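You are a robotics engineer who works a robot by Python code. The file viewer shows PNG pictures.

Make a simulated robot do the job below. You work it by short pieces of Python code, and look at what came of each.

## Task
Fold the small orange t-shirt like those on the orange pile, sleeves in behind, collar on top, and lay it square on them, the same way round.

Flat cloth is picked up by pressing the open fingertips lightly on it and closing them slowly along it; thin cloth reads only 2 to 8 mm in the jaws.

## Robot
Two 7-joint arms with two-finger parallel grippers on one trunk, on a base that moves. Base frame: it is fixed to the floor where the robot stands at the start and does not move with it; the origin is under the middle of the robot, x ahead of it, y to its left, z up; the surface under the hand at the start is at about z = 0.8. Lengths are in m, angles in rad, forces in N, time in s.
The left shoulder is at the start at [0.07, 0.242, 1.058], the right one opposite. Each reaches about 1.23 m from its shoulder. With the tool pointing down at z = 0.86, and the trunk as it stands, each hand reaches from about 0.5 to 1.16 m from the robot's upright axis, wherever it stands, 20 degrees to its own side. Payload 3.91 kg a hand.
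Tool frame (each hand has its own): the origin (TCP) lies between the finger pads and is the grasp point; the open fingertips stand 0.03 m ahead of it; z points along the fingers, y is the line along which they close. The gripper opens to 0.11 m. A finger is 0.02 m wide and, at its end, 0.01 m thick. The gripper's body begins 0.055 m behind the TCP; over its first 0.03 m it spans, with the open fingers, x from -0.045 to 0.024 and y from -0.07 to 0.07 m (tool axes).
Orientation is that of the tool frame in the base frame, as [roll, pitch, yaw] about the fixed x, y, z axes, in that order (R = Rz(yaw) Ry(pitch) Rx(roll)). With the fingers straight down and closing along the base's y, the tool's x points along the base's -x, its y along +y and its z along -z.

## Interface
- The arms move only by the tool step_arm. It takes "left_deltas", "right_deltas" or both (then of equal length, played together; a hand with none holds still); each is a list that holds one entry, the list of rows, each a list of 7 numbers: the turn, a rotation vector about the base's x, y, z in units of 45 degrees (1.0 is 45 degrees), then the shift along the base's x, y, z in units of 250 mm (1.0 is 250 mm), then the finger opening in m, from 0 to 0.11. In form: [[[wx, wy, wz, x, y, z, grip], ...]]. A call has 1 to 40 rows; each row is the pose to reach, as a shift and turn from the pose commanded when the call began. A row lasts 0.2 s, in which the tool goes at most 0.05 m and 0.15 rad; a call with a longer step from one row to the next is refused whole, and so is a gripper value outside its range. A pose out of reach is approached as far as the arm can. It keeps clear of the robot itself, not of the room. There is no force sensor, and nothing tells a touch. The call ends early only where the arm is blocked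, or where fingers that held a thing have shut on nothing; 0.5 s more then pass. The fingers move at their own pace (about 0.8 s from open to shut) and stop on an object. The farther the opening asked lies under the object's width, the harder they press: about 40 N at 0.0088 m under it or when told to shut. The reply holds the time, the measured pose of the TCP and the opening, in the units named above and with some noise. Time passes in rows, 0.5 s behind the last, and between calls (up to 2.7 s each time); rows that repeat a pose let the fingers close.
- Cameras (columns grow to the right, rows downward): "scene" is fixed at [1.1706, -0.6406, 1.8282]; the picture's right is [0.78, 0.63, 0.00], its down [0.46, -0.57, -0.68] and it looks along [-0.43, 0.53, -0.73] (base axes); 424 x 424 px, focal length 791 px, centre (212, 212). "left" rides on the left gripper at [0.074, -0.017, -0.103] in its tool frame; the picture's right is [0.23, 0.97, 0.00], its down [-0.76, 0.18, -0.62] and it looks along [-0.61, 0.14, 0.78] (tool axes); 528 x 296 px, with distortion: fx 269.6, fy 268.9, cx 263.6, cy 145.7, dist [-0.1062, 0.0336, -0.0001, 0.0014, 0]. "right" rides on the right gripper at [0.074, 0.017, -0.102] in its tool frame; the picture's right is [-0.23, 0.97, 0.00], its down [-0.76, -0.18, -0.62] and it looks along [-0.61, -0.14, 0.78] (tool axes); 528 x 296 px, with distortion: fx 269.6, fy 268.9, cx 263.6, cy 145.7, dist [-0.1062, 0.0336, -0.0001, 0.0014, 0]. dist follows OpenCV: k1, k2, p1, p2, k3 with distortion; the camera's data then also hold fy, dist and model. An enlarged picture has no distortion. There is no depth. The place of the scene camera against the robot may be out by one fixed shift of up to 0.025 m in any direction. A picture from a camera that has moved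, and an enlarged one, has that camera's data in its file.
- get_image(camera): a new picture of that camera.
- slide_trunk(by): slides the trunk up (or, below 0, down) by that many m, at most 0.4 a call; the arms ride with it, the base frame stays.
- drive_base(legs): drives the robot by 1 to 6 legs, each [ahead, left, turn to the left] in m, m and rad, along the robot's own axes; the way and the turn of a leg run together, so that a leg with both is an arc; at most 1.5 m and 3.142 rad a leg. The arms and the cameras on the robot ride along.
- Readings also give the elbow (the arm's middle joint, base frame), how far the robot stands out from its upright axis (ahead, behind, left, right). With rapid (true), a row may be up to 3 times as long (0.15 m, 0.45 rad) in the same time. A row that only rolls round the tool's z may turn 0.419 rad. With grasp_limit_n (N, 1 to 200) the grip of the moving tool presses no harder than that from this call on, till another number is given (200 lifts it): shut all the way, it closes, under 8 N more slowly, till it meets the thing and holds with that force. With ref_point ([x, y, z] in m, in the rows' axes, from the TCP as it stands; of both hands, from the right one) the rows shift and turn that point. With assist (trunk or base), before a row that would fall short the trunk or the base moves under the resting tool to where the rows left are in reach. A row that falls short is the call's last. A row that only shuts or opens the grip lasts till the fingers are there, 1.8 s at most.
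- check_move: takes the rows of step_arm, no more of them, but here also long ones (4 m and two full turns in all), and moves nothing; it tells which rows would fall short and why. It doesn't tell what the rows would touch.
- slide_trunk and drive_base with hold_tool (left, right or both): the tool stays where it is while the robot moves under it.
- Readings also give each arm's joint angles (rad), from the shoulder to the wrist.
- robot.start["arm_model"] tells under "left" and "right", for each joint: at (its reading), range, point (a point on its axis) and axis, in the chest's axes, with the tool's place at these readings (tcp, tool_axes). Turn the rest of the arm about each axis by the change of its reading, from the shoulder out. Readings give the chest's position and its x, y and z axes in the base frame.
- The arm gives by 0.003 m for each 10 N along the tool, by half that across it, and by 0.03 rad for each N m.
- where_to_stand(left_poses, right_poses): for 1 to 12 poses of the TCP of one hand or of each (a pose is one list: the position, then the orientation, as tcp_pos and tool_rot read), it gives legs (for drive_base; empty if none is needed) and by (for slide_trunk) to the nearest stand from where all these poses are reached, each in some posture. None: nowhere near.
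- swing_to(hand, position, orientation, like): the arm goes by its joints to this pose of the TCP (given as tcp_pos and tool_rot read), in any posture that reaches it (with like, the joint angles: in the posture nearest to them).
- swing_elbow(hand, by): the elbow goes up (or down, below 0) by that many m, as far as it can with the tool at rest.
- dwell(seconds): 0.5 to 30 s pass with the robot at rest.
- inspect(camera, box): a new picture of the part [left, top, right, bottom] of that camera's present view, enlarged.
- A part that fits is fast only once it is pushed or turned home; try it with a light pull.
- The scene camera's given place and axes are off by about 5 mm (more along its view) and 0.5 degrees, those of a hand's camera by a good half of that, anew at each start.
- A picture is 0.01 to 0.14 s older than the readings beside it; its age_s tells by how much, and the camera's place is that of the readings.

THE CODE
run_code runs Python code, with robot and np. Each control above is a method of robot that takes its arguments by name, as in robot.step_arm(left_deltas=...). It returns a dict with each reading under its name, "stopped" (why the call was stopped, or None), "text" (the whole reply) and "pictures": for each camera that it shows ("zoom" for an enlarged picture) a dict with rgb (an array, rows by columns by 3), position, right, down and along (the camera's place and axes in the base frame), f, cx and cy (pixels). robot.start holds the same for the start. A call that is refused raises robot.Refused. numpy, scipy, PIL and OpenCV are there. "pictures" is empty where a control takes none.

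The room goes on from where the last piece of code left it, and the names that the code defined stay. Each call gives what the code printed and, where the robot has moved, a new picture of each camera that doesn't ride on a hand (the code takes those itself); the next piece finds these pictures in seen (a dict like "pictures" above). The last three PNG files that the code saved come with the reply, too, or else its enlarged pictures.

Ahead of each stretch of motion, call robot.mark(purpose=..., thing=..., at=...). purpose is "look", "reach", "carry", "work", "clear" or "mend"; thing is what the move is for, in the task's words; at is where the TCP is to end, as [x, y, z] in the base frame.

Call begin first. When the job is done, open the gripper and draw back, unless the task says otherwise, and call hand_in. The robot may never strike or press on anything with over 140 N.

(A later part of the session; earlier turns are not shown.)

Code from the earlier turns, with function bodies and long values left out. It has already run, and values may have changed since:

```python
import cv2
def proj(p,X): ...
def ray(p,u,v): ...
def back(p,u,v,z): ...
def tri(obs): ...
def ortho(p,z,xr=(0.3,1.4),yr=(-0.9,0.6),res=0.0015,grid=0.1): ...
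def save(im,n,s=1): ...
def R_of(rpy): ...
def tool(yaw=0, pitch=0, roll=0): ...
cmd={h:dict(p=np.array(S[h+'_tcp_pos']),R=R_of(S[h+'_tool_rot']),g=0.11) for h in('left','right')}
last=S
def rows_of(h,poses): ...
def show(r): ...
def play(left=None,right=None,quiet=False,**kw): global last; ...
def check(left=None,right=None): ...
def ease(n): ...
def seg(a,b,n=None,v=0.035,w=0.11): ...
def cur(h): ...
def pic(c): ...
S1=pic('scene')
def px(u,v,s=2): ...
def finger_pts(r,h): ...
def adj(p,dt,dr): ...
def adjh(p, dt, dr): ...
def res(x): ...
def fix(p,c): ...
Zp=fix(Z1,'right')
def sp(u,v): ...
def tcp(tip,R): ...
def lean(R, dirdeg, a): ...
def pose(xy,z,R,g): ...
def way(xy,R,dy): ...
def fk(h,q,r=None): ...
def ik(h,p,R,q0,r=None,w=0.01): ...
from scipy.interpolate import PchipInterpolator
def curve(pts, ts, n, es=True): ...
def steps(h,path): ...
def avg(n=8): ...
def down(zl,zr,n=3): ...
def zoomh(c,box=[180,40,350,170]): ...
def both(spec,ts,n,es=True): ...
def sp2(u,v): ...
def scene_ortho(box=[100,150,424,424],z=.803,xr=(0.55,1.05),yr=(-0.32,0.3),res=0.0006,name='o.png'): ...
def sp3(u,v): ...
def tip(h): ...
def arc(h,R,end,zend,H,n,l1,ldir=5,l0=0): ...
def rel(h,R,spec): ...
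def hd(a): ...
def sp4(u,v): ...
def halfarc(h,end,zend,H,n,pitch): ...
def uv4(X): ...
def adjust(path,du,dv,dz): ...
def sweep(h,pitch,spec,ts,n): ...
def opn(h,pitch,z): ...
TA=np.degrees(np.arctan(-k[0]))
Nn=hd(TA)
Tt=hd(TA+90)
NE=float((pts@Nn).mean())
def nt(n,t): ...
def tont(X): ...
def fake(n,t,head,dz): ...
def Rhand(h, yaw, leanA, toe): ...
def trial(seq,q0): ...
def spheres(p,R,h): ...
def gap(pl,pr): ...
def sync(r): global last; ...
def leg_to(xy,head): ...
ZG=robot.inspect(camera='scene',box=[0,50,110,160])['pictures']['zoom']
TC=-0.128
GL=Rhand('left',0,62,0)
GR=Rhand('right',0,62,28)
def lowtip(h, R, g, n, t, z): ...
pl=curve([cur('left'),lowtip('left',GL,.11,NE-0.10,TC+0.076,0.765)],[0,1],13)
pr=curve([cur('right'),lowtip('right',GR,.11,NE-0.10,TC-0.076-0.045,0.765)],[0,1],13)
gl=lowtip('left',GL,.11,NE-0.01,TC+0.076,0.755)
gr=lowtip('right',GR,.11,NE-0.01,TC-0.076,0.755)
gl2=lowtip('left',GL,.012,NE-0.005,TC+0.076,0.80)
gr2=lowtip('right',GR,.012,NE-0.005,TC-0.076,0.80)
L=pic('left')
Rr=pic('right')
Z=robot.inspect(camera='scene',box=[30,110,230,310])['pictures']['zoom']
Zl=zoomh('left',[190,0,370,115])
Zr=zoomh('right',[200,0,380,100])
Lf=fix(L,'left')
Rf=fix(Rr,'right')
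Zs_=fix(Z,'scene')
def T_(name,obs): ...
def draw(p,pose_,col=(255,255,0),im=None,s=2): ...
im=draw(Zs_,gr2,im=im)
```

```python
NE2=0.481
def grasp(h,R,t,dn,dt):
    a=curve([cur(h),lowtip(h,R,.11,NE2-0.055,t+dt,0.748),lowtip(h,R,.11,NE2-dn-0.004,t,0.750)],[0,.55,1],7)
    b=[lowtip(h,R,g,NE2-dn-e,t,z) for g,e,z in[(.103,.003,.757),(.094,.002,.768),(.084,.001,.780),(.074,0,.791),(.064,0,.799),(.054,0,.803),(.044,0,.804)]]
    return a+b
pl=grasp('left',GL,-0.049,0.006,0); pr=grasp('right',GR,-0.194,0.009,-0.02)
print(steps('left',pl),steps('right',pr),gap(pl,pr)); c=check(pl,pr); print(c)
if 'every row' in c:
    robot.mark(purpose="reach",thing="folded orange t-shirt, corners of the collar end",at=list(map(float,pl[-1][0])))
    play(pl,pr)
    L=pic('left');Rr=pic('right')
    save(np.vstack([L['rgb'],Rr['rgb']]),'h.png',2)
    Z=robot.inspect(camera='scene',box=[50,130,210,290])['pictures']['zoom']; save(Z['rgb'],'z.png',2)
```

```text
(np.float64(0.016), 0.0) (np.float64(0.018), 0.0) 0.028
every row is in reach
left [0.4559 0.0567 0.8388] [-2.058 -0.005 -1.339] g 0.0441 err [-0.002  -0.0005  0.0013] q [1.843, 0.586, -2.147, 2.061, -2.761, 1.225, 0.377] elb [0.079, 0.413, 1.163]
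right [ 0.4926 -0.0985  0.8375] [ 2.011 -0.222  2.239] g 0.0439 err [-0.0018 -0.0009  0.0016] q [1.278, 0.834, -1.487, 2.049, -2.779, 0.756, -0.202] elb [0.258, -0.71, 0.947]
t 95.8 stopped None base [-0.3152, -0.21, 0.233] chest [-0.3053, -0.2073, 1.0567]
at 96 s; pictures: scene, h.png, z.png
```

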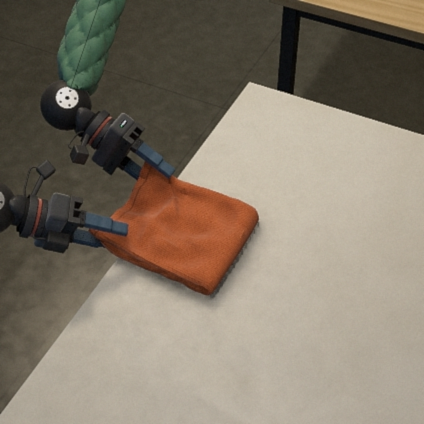

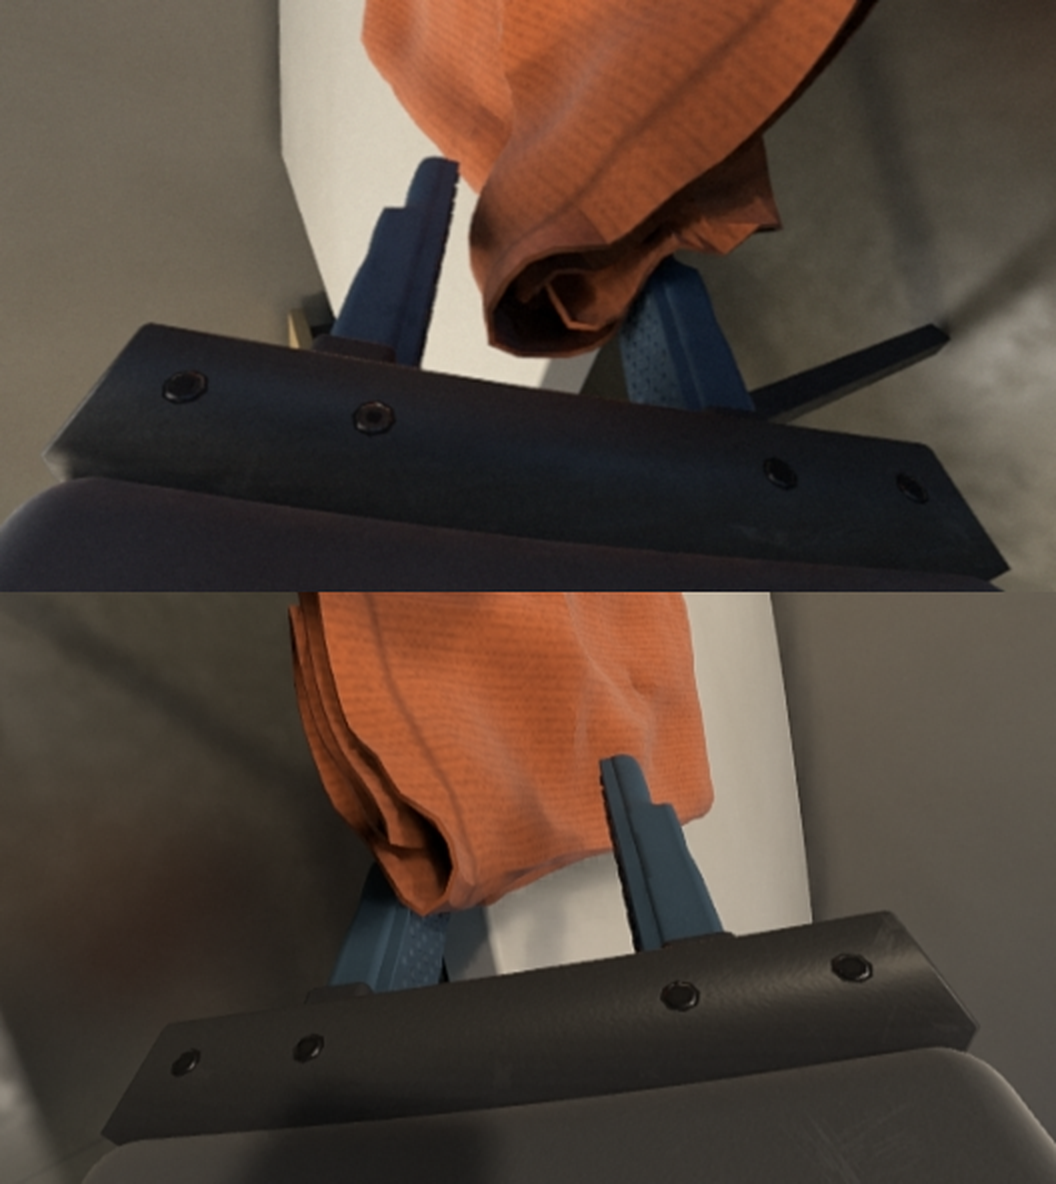

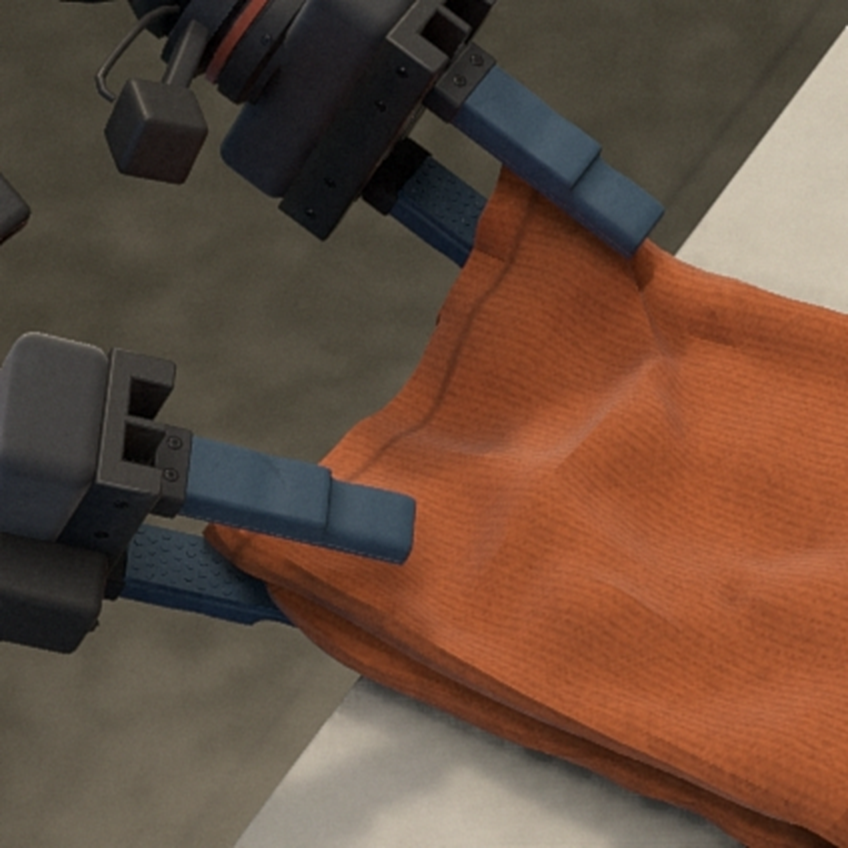

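```python
def close_(h,R,t,dn):
    out=[lowtip(h,R,g,NE2-dn,t,z) for g,z in[(.034,.8045),(.024,.805),(.014,.8055)]]
    p,_,_=lowtip(h,R,.007,NE2-dn,t,.806); return out+[(p,R,0.0),(p,R,0.0)]
pl=close_('left',GL,-0.049,0.006); pr=close_('right',GR,-0.194,0.009)
robot.mark(purpose="work",thing="folded orange t-shirt: grip the collar end",at=list(map(float,pl[-1][0])))
play(pl,pr)
L=pic('left');Rr=pic('right')
save(np.vstack([L['rgb'],Rr['rgb']]),'h.png',2)
Z=robot.inspect(camera='scene',box=[50,130,270,310])['pictures']['zoom']; save(Z['rgb'],'z.png',2)
```

```text
left [0.4473 0.0546 0.8251] [-2.054  0.    -1.339] g 0.0083 err [-0.0021 -0.0006  0.0019] q [1.82, 0.585, -2.152, 2.073, -2.791, 1.246, 0.391] elb [0.082, 0.413, 1.153]
right [ 0.4841 -0.1005  0.8232] [ 2.002 -0.225  2.241] g 0.0072 err [-0.0018 -0.0009  0.0017] q [1.239, 0.84, -1.477, 2.059, -2.827, 0.754, -0.185] elb [0.253, -0.713, 0.934]
t 97.3 stopped None base [-0.3152, -0.21, 0.233] chest [-0.3056, -0.2075, 1.0568]
at 98 s; pictures: scene, h.png, z.png
```

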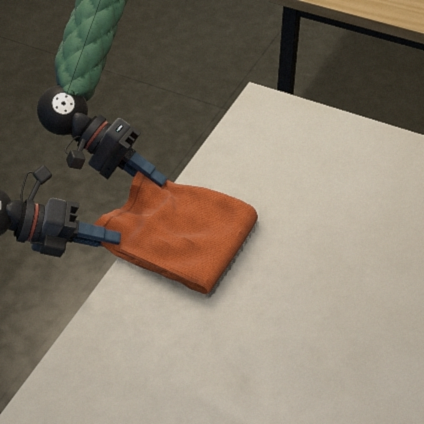

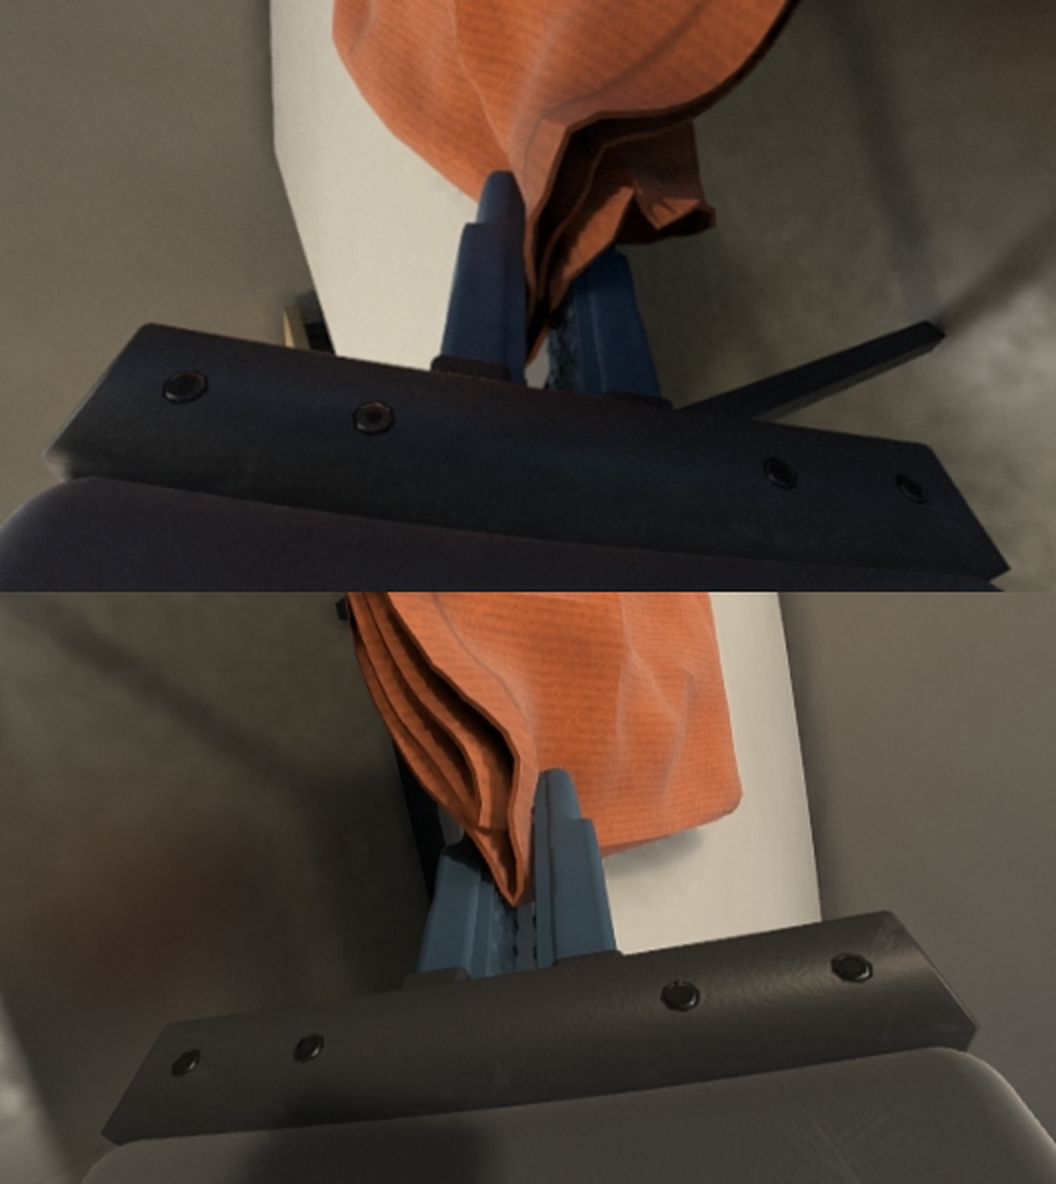

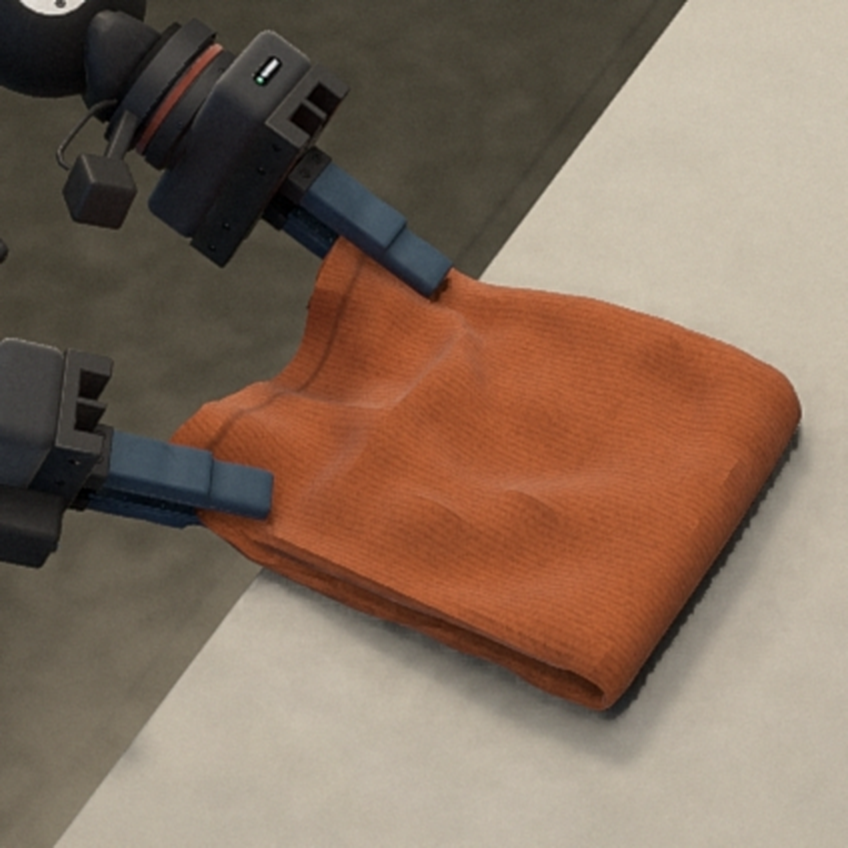

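```python
print('base rim',[np.hypot(*back(fix(S1,'scene'),u,v,z)[:2]).round(2) for u,v,z in((115,252,0.1),(115,252,0.2),(90,225,0.15))])
def pair(n,t,z,yaw,la,half=0.076,toeL=0,toeR=31,g=0.0):
    d=half*hd(TA+yaw+90)
    return pose(nt(n,t)+d,z,Rhand('left',yaw,la,toeL),g),pose(nt(n,t)-d,z,Rhand('right',yaw,la,toeR),g)
def pairpath(keys,ts,n,es=True):
    K=PchipInterpolator(ts,np.array(keys,float)); s=(ease(n) if es else np.arange(1,n+1)/n)*ts[-1]; s[-1]=ts[-1]
    ps=[pair(*K(x)) for x in s]; return [p[0] for p in ps],[p[1] for p in ps]
c0=(tip('left')+tip('right'))/2; print(tont(c0),c0[2],np.linalg.norm(tip('left')-tip('right'))/2)
n0,t0=tont(c0)
keys=[(n0,t0,c0[2],0,62,0.0725,0,28),(n0+0.004,t0,0.86,0,52,0.074,0,29),(n0+0.03,t0,0.94,0,30,0.0755,0,31),(n0+0.07,t0,1.01,0,10,0.076,0,31),(n0+0.08,t0,1.06,0,3,0.076,0,31)]
pl,pr=pairpath(keys,[0,.2,.52,.82,1],17)
print(steps('left',pl),steps('right',pr),gap(pl,pr)); c=check(pl,pr); print(c)
qq={h:last[h+'_joint angles'] for h in('left','right')}
for bn,bt,dz in((0.13,-1.05,0),(0.13,-1.15,0),(0.13,-1.10,0.12)):
    print('stand',bn,bt,dz); f2=fake(bn,bt,0,dz); f1=fake(-0.355,-0.132,0,0)
    import io,contextlib
    buf=io.StringIO()
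    with contextlib.redirect_stdout(buf):
        trial([('up',f1,(0.51,-.12),0,0.94,30),('hang',f1,(0.56,-.12),0,1.06,0),('turn',f1,(0.55,0),-45,1.06,0),('over',f2,(1.025,-.8),-90,1.06,0),('mid',f2,(1.025,-.9),-90,.95,-28),('end',f2,(1.025,-1.0),-90,.845,-52)],qq)
    print('\n'.join(buf.getvalue().split('\n')[9:]))
if 'every row' in c:
    robot.mark(purpose="carry",thing="folded orange t-shirt, to the orange pile",at=list(map(float,pl[-1][0])))
    play(pl,pr)
    L=pic('left');Rr=pic('right')
    save(np.vstack([L['rgb'],Rr['rgb']]),'h.png',2)
    save(pic('scene')['rgb'],'z.png',2)
```

```text
base rim [np.float64(0.3), np.float64(0.26), np.float64(0.3)]
[ 0.4751 -0.1215] 0.8090903165750063 0.07251551558114994
(np.float64(0.022), 0.094) (np.float64(0.022), 0.095) 0.028
every row is in reach
stand 0.13 -1.05 0
over 
    left [ 1.83  0.55 -1.6   1.13 -1.41  1.76 -2.55] e=0.000 elbow [ 0.67 -0.56] 1.18
    right [ 1.68  0.03 -1.34  1.44 -1.97  1.73  1.34] e=0.000 elbow [ 0.75 -1.27] 1.13
mid 
    left [ 1.8   0.32 -1.82  1.15 -1.64  1.85 -2.39] e=0.000 elbow [ 0.72 -0.67] 1.17
    right [ 1.37  0.36 -1.21  1.79 -2.09  1.35  1.48] e=0.000 elbow [ 0.72 -1.45] 0.97
end 
    left [ 1.69  0.01 -2.03  0.93 -1.8   1.98 -2.35] e=0.000 elbow [ 0.75 -0.84] 1.10
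    right [ 1.04  0.62 -1.09  1.92 -2.11  0.87  1.44] e=0.000 elbow [ 0.62 -1.58] 0.84

stand 0.13 -1.15 0
over 
    left [ 1.84  0.65 -1.62  1.11 -1.42  1.77 -2.67] e=0.000 elbow [ 0.65 -0.61] 1.17
    right [ 1.71 -0.15 -1.36  1.23 -1.98  1.69  1.32] e=0.000 elbow [ 0.73 -1.27] 1.14
mid 
    left [ 1.81  0.45 -1.83  1.21 -1.69  1.83 -2.46] e=0.000 elbow [ 0.7 -0.7] 1.16
    right [ 1.4   0.19 -1.25  1.66 -2.14  1.34  1.54] e=0.000 elbow [ 0.74 -1.46] 0.98
end 
    left [ 1.71  0.18 -2.02  1.08 -1.85  1.95 -2.35] e=0.000 elbow [ 0.75 -0.84] 1.11
    right [ 1.08  0.45 -1.14  1.85 -2.23  0.91  1.55] e=0.000 elbow [ 0.66 -1.6 ] 0.83

stand 0.13 -1.1 0.12
over 
    left [ 1.73  0.64 -1.65  1.21 -1.45  1.63 -2.57] e=0.000 elbow [ 0.66 -0.56] 1.24
    right [ 1.55 -0.04 -1.4   1.41 -2.1   1.66  1.38] e=0.000 elbow [ 0.75 -1.28] 1.17
mid 
    left [ 1.69  0.39 -1.87  1.2  -1.71  1.73 -2.36] e=0.000 elbow [ 0.72 -0.69] 1.23
    right [ 1.25  0.29 -1.29  1.74 -2.25  1.25  1.52] e=0.000 elbow [ 0.72 -1.46] 1.02
end 
    left [ 1.57  0.06 -2.06  0.93 -1.86  1.87 -2.3 ] e=0.000 elbow [ 0.75 -0.86] 1.16
    right [ 0.95  0.54 -1.19  1.82 -2.27  0.74  1.47] e=0.000 elbow [ 0.61 -1.59] 0.91

left [0.5473 0.0817 1.092 ] [-3.089  0.    -1.344] g 0.0079 err [-0.002  -0.0006  0.002 ] q [2.054, 0.433, -1.906, 1.349, -1.168, 1.517, -0.731] elb [0.094, 0.336, 1.282]
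right [ 0.5855 -0.0823  1.0871] [ 3.072 -0.539  1.838] g 0.007 err [-0.0023 -0.0016  0.0014] q [1.737, 0.595, -1.445, 1.414, -1.155, 1.358, -0.747] elb [0.319, -0.589, 1.14]
t 105.1 stopped None base [-0.3152, -0.21, 0.233] chest [-0.3034, -0.2068, 1.057]
at 106 s; pictures: scene, h.png, z.png
```

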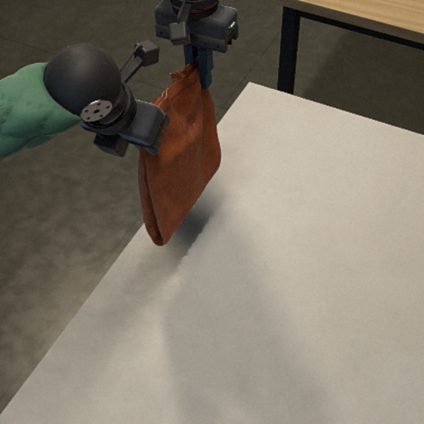

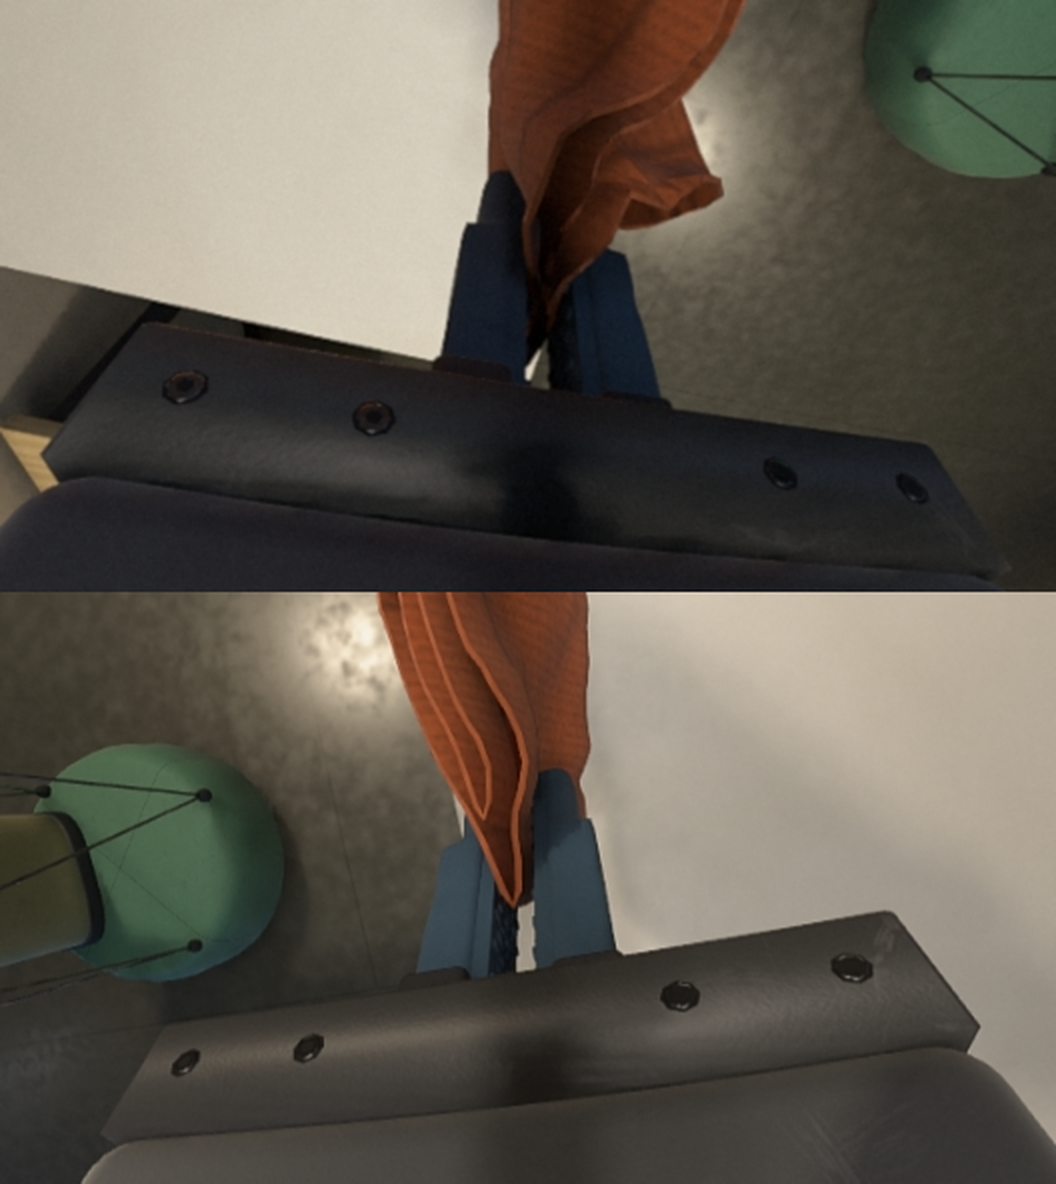

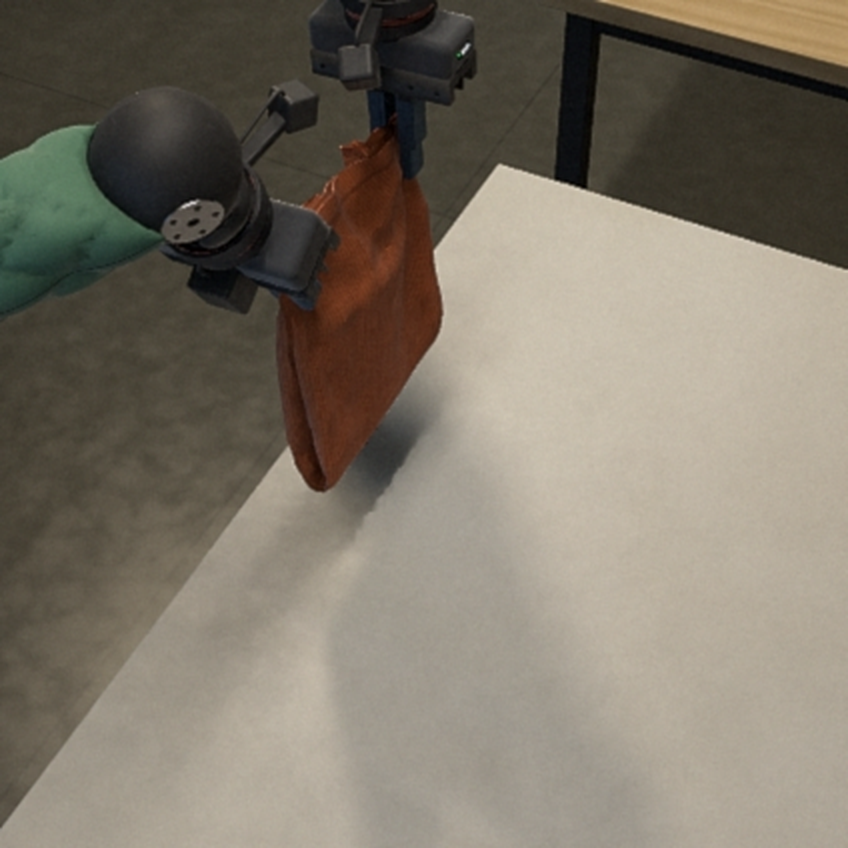

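```python
Sc=fix(pic('scene'),'scene')
for u,v in((322,490),(441,325)):
    d=ray(Sc,*px(u,v)); s_=(n0+0.08-Sc['position'][:2]@Nn)/(d[:2]@Nn); X=Sc['position']+s_*d; print('bottom',tont(X),X[2].round(3))
keys=[(n0+0.08,t0,1.06,0,3,0.076,0,31),(0.535,t0+0.06,1.07,-45,1,0.076,0,31),(0.50,t0+0.10,1.075,-90,0,0.076,0,31)]
pl,pr=pairpath(keys,[0,.5,1],18)
print(steps('left',pl),steps('right',pr),gap(pl,pr)); c=check(pl,pr); print(c)
if 'every row' in c:
    robot.mark(purpose="carry",thing="folded orange t-shirt, to the orange pile",at=list(map(float,pl[-1][0])))
    play(pl,pr)
    L=pic('left');Rr=pic('right')
    save(np.vstack([L['rgb'],Rr['rgb']]),'h.png',2)
    save(pic('scene')['rgb'],'z.png',2); print(last['stands out'])
```

```text
bottom [ 0.5551 -0.1923] 0.844
bottom [0.5551 0.0255] 0.841
(np.float64(0.007), 0.112) (np.float64(0.018), 0.112) 0.041
every row is in reach
left [0.564  0.1095 1.1071] [-3.136e+00 -2.000e-03 -2.908e+00] g 0.0077 err [-0.0017 -0.0013  0.0021] q [1.955, 0.435, -1.742, 1.237, -1.246, 1.67, -2.347] elb [0.112, 0.34, 1.242]
right [0.3997 0.0714 1.1025] [ 3.133 -0.541  0.234] g 0.007 err [-0.0029 -0.0011  0.0018] q [2.054, 0.319, -1.717, 1.787, -1.672, 1.426, 1.477] elb [0.294, -0.454, 1.298]
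t 111.2 stopped None base [-0.3152, -0.21, 0.233] chest [-0.3042, -0.2053, 1.0578]
[0.99, 0.27, 0.53, 0.45]
at 112 s; pictures: scene, h.png, z.png
```

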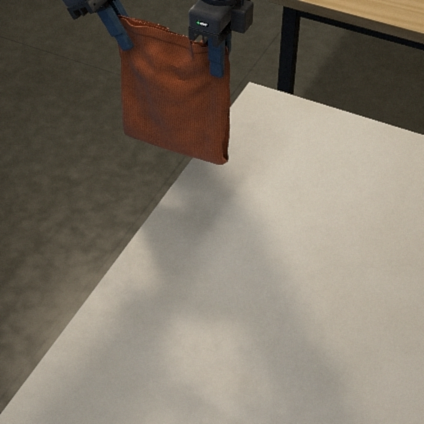

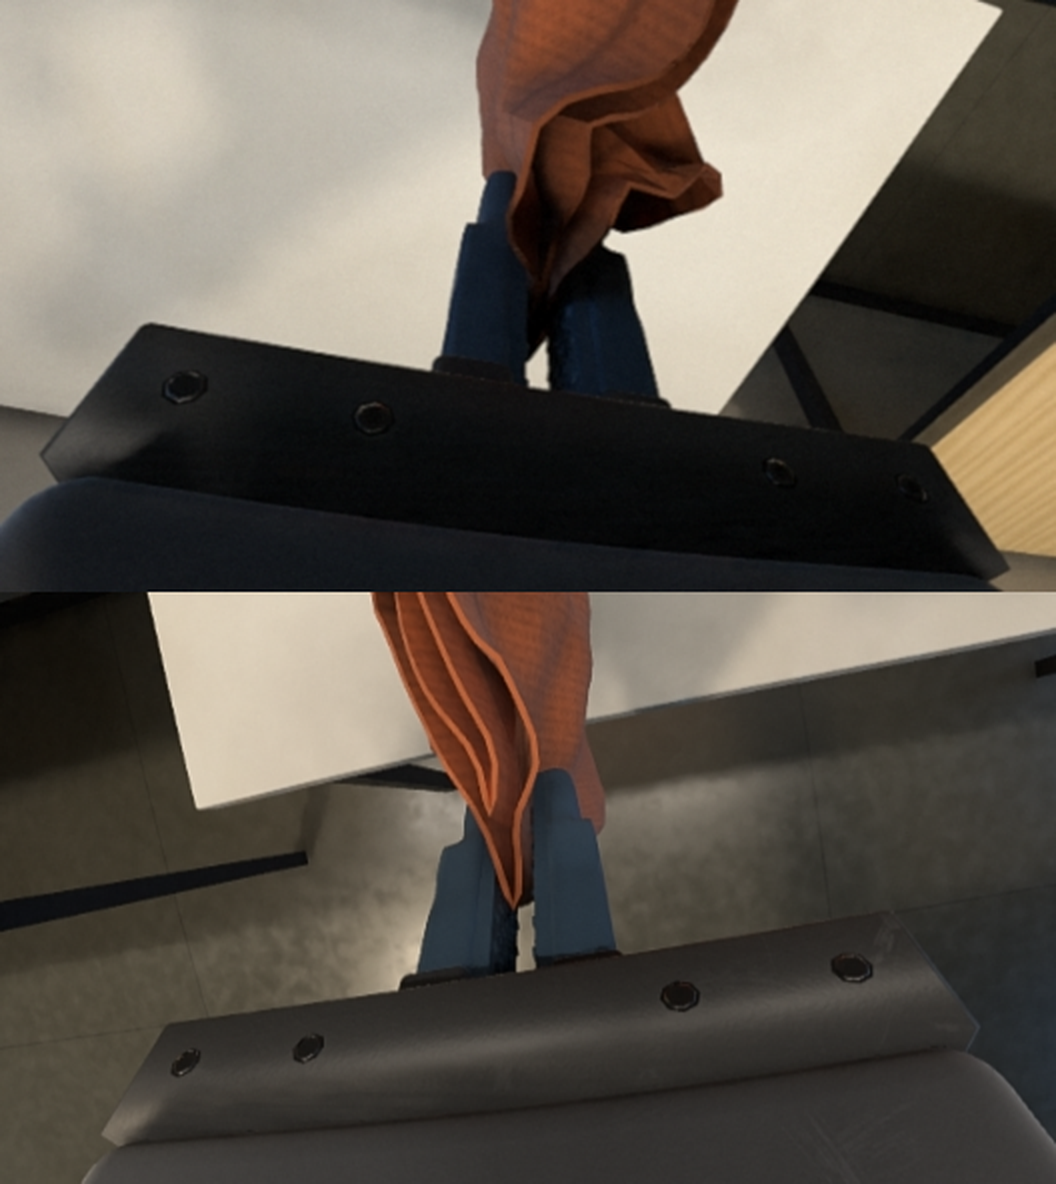

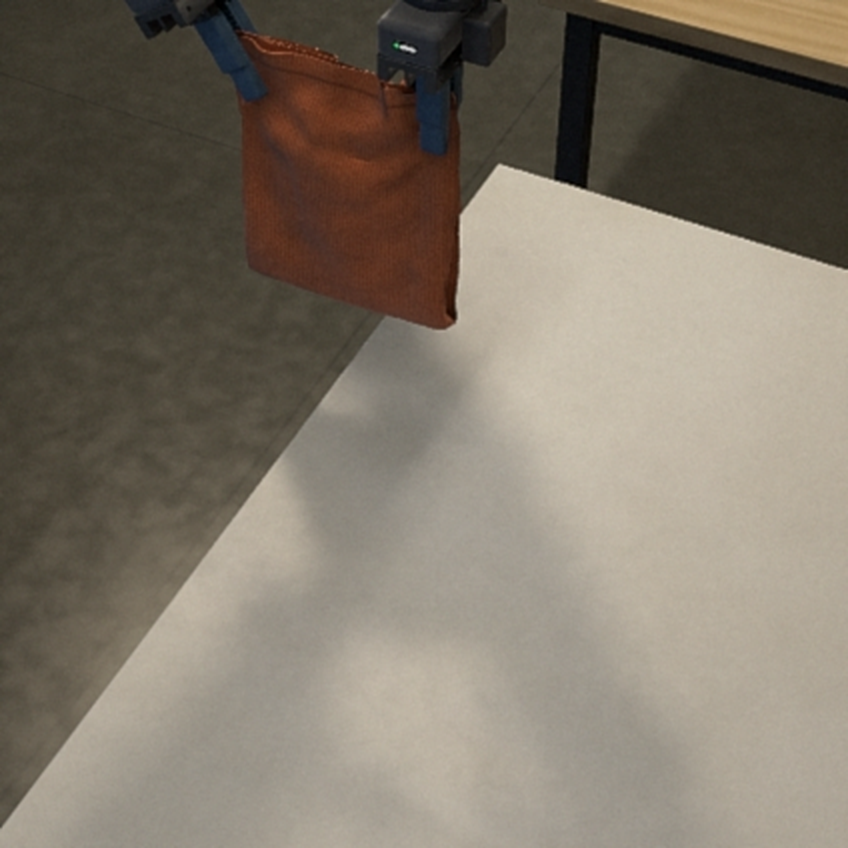

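```python
Zh=fix(robot.inspect(camera='scene',box=[90,0,270,180])['pictures']['zoom'],'scene')
def ortho_t(p,t,nr,zr,res=0.0004):
    ns=np.arange(nr[0],nr[1],res); zs=np.arange(zr[1],zr[0],-res); Zz,N_=np.meshgrid(zs,ns,indexing='ij')
    X=np.stack([N_*Nn[0]+t*Tt[0],N_*Nn[1]+t*Tt[1],Zz],-1); uv=proj(p,X).astype(np.float32)
    im=cv2.remap(p['rgb'],uv[...,0],uv[...,1],cv2.INTER_CUBIC)
    for z in np.arange(0.8,1.2,0.02):
        r_=int((zr[1]-z)/res); cv2.line(im,(0,r_),(im.shape[1],r_),(0,200,200),1); cv2.putText(im,f"{z:.2f}",(2,r_-2),0,0.4,(255,255,0),1)
    for n_ in np.arange(0.3,0.7,0.02):
        c_=int((n_-nr[0])/res); cv2.line(im,(c_,0),(c_,im.shape[0]),(0,200,200),1); cv2.putText(im,f"{n_:.2f}",(c_+2,12),0,0.4,(255,255,0),1)
    return im
save(ortho_t(Zh,t0+0.10-0.005,(0.36,0.64),(0.83,1.15)),'o.png')
Zh_keep=Zh
lg=leg_to(nt(0.15,-0.885),np.radians(TA)); print(lg)
robot.mark(purpose="carry",thing="folded orange t-shirt, to the orange pile",at=list(map(float,np.r_[nt(1.08,-0.775),1.105])))
old={h:cur(h) for h in('left','right')}; oldbase=last['robot x, y, heading']
r=robot.drive_base(legs=[lg]); sync(r); show(r); print(r['text'][-300:])
L=pic('left');Rr=pic('right')
save(np.vstack([L['rgb'],Rr['rgb']]),'h.png',2)
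print(tont(tip('left')),tip('left')[2],tont(tip('right')),tip('right')[2])
```

```text
[0.5040182289997204, -0.7532205143239947, -0.002267912611295775]
left [ 1.2219 -0.4889  1.1069] [-3.136e+00 -2.000e-03 -2.899e+00] g 0.0077 err [0. 0. 0.] q [1.955, 0.435, -1.742, 1.237, -1.246, 1.669, -2.346] elb [0.768, -0.262, 1.242]
right [ 1.0586 -0.5283  1.102 ] [ 3.133 -0.541  0.243] g 0.007 err [0. 0. 0.] q [2.053, 0.319, -1.719, 1.785, -1.672, 1.424, 1.475] elb [0.956, -1.055, 1.297]
t 118.9 stopped None base [0.3436, -0.8148, 0.239] chest [0.3564, -0.8104, 1.0578]

right_elbow: [0.956, -1.055, 1.297]
trunk travel left (down, up): [-0.504, 0.436]
robot x, y, heading: [0.3436, -0.8148, 0.239]
stands out: [0.99, 0.27, 0.53, 0.45]
chest position: [0.3564, -0.8104, 1.0578]
chest axes: [[0.9718, 0.2355, -0.0115], [-0.2355, 0.9719, -0.001], [0.0109, 0.0036, 0.9999]]
[ 1.0777 -0.7555] 1.0769005291644314 [ 0.9252 -0.7565] 1.0762851258431958
at 119 s; pictures: scene, o.png, h.png
```

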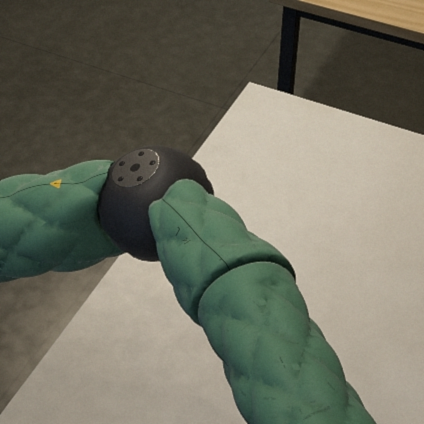

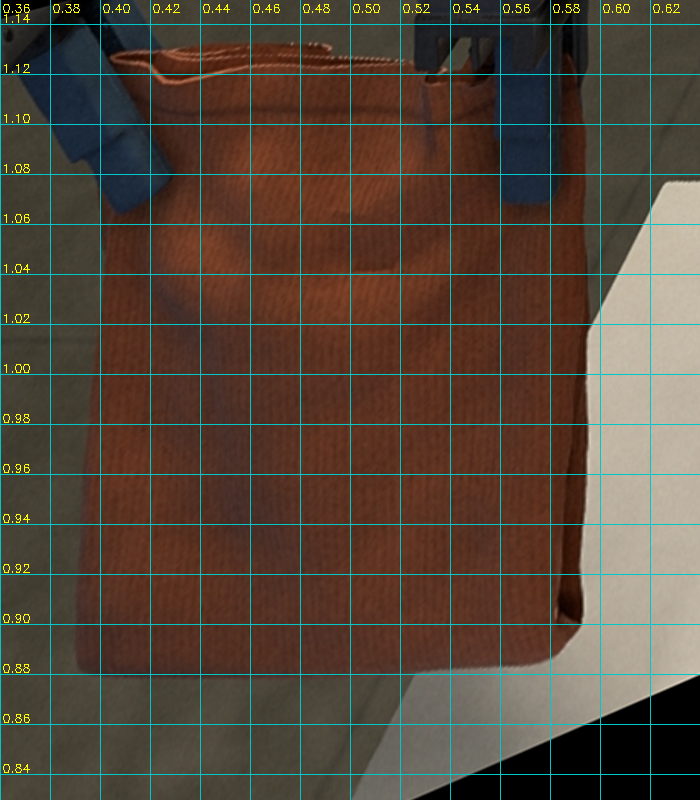

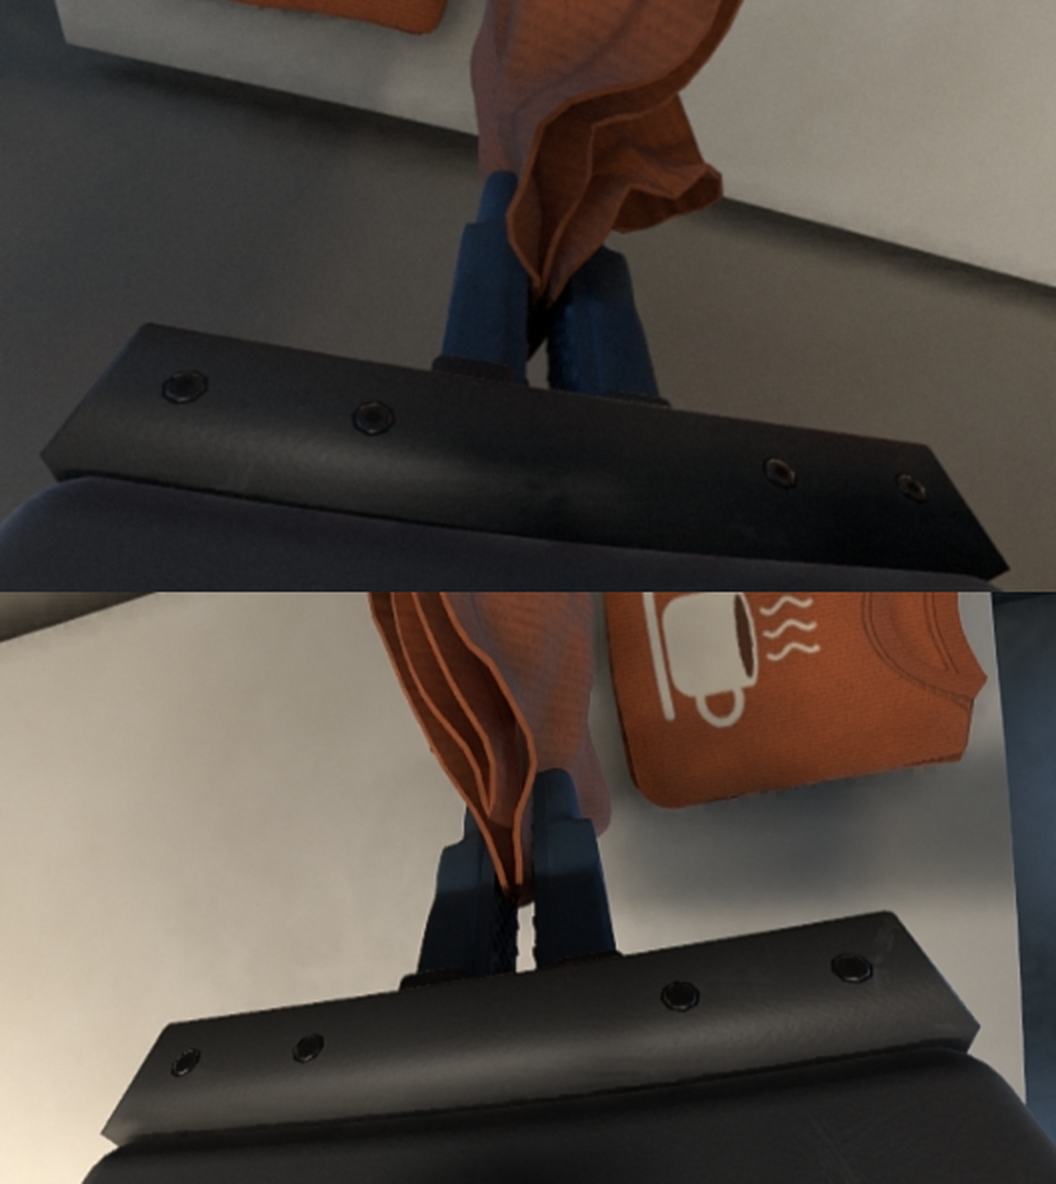

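```python
Lf=fix(L,'left');Rf=fix(Rr,'right')
Zr=fix(zoomh('right',[290,0,528,134]),'right'); Zl=fix(zoomh('left',[20,0,250,80]),'left')
save(np.vstack([Zr['rgb'],Zl['rgb']]),'z1.png',2)
T_('saucer handle end',[(Rf,*px(669,717-592)),(Zp,*px(654,224))])
T_('collar tip near',[(Rf,*px(987,678-592)),(Zp,*px(290,384))])
T_('steam',[(Rf,*px(818,648-592)),(Zp,*px(501,355))])
print('table corner',tont(back(Lf,*px(66,43),.799)),'right edge',tont(back(Rf,*px(993,600-592),.799)),tont(back(Rf,*px(1024,1080-592),.799)))
def ortho_nt(p,z,nr,tr,res=0.0005,grid=0.02):
    ns=np.arange(nr[1],nr[0],-res); ts=np.arange(tr[1],tr[0],-res); N_,T=np.meshgrid(ns,ts,indexing='ij')
    X=np.stack([N_*Nn[0]+T*Tt[0],N_*Nn[1]+T*Tt[1],np.full_like(N_,z)],-1); uv=np.clip(proj(p,X),-1e4,1e4).astype(np.float32)
    im=cv2.remap(p['rgb'],uv[...,0],uv[...,1],cv2.INTER_CUBIC); im=np.clip((im/255.)**0.8*255,0,255).astype(np.uint8); ov=im.copy()
    for n_ in np.arange(0.8,1.3,grid):
        r_=int(round((nr[1]-n_)/res)); cv2.line(ov,(0,r_),(im.shape[1],r_),(0,255,255),1)
        for q in(im,ov): cv2.putText(q,f"{n_:.2f}",(2,r_-2),0,0.35,(255,255,0),1)
    for i,t_ in enumerate(np.arange(-1.2,-0.6,grid)):
        c_=int(round((tr[1]-t_)/res)); cv2.line(ov,(c_,0),(c_,im.shape[0]),(0,255,255),1)
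        if i%2==0:
            for q in(im,ov): cv2.putText(q,f"{t_:.2f}",(c_+2,12),0,0.35,(255,255,0),1)
    return cv2.addWeighted(im,0.75,ov,0.25,0)
nr=(0.88,1.18);tr=(-1.11,-0.76)
a=ortho_nt(Rf,.825,nr,tr); b=ortho_nt(Lf,.825,nr,tr); a[:170]=b[:170]
save(np.hstack([a,ortho_nt(Zp,.825,nr,tr)]),'o.png')
```

```text
saucer handle end [ 0.9742 -0.8401] 0.8453 [array([-0.5,  0.1]), array([-0.7,  0.4])]
collar tip near [ 0.9622 -1.0593] 0.8373 [array([-1.8,  0.3]), array([-1.4,  1.2])]
steam [ 1.0013 -0.9457] 0.8453 [array([-1.1,  0.2]), array([-1.1,  0.8])]
table corner [ 1.1734 -1.0937] right edge [ 1.0218 -1.0999] [ 0.6374 -1.0951]
at 119 s; pictures: z1.png, o.png
```

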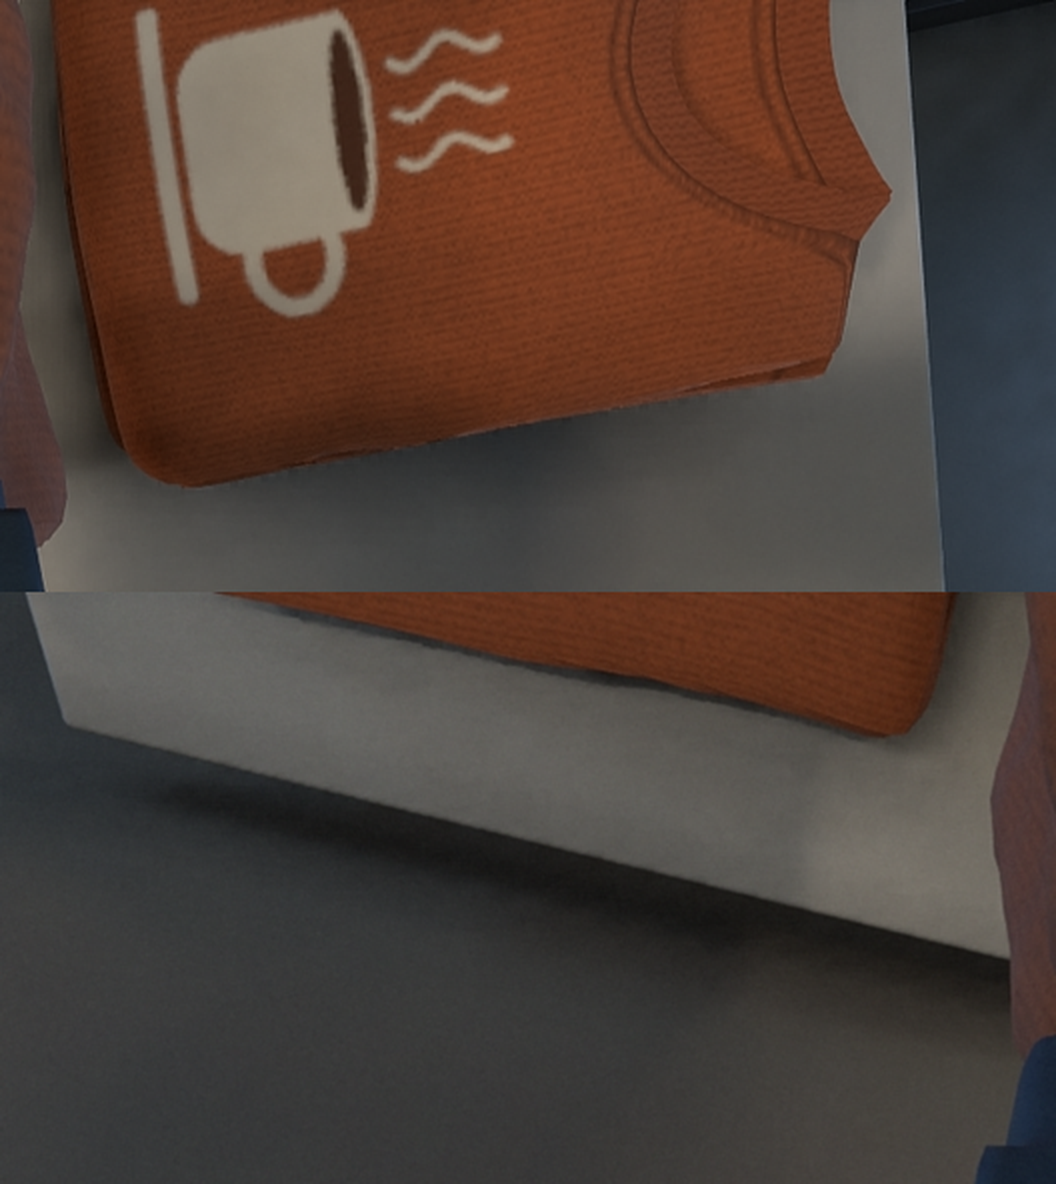

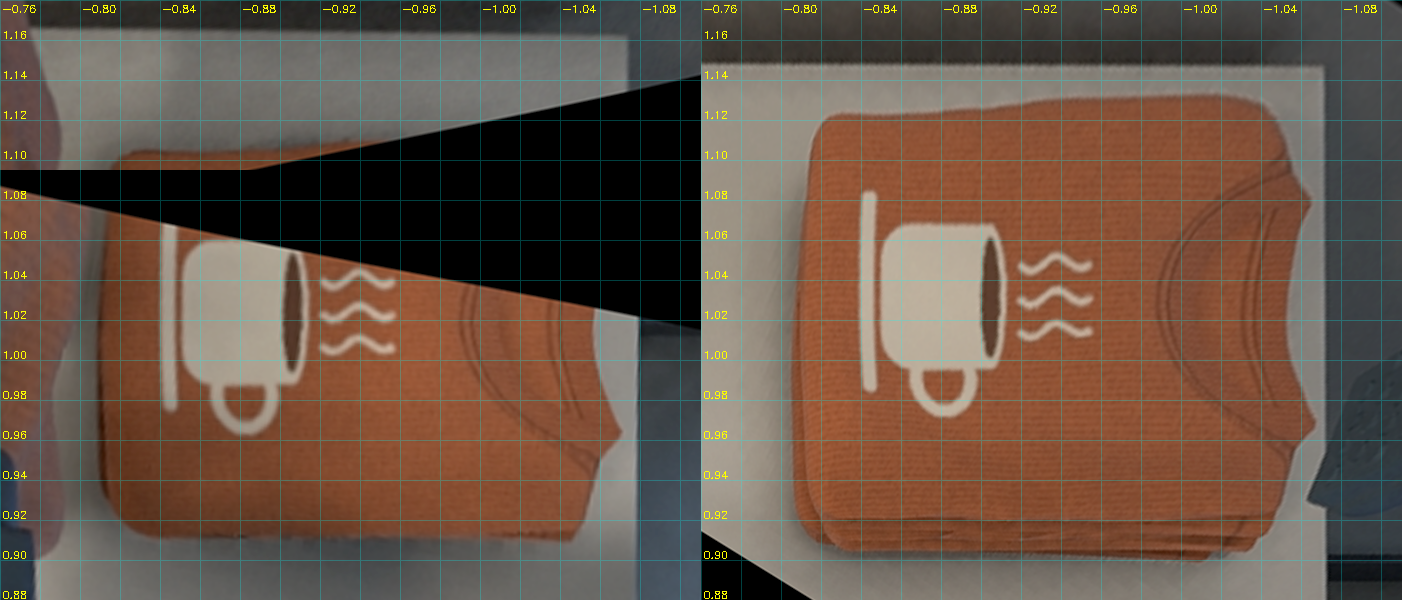

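```python
robot.mark(purpose="carry",thing="folded orange t-shirt: take the stand for laying it on the pile",at=list(map(float,cmd['left']['p'])))
r=robot.slide_trunk(by=0.12,hold_tool='both'); show(r); last=r
if not r['stopped']:
    lg=leg_to(nt(0.15,-1.10),last['robot x, y, heading'][2]); print(lg)
    r=robot.drive_base(legs=[lg],hold_tool='both'); show(r)
sync(r)
print(tont(tip('left')),tip('left')[2],tont(tip('right')),tip('right')[2])
L=pic('left');Rr=pic('right')
save(np.vstack([L['rgb'],Rr['rgb']]),'h.png',2)
Lf=fix(L,'left');Rf=fix(Rr,'right')
a=ortho_nt(Rf,.84,nr,tr); b=ortho_nt(Lf,.835,nr,tr); a[:180]=b[:180]
save(np.hstack([a,ortho_nt(Zp,.84,nr,tr)]),'o.png')
```

```text
left [ 1.2212 -0.4889  1.1064] [-3.136e+00 -2.000e-03 -2.899e+00] g 0.0077 err [-0.0007  0.     -0.0005] q [1.854, 0.469, -1.784, 1.332, -1.312, 1.541, -2.304] elb [0.773, -0.243, 1.308]
right [ 1.0581 -0.5281  1.1009] [ 3.133 -0.541  0.243] g 0.007 err [-0.0005  0.0002 -0.0011] q [1.948, 0.314, -1.808, 1.855, -1.819, 1.347, 1.587] elb [0.979, -1.047, 1.362]
t 121.4 stopped None base [0.3435, -0.8147, 0.239] chest [0.3577, -0.8097, 1.1753]
[2.9078527391679822e-05, -0.2283431103194893, 0.0]
left [ 1.219  -0.4834  1.1062] [-3.136e+00 -2.000e-03 -2.896e+00] g 0.0077 err [-0.0029  0.0055 -0.0007] q [1.864, 0.738, -1.805, 1.349, -1.358, 1.578, -2.552] elb [0.724, -0.357, 1.293]
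right [ 1.0565 -0.5236  1.1013] [ 3.133 -0.539  0.246] g 0.007 err [-0.0021  0.0047 -0.0007] q [1.902, -0.093, -1.758, 1.468, -1.775, 1.389, 1.597] elb [0.998, -1.047, 1.346]
t 126.4 stopped None base [0.4002, -1.0332, 0.243] chest [0.4103, -1.0264, 1.1779]
[ 1.0761 -0.7495] 1.0762005291644314 [ 0.9242 -0.7514] 1.0755542788276475
at 126 s; pictures: scene, h.png, o.png
```

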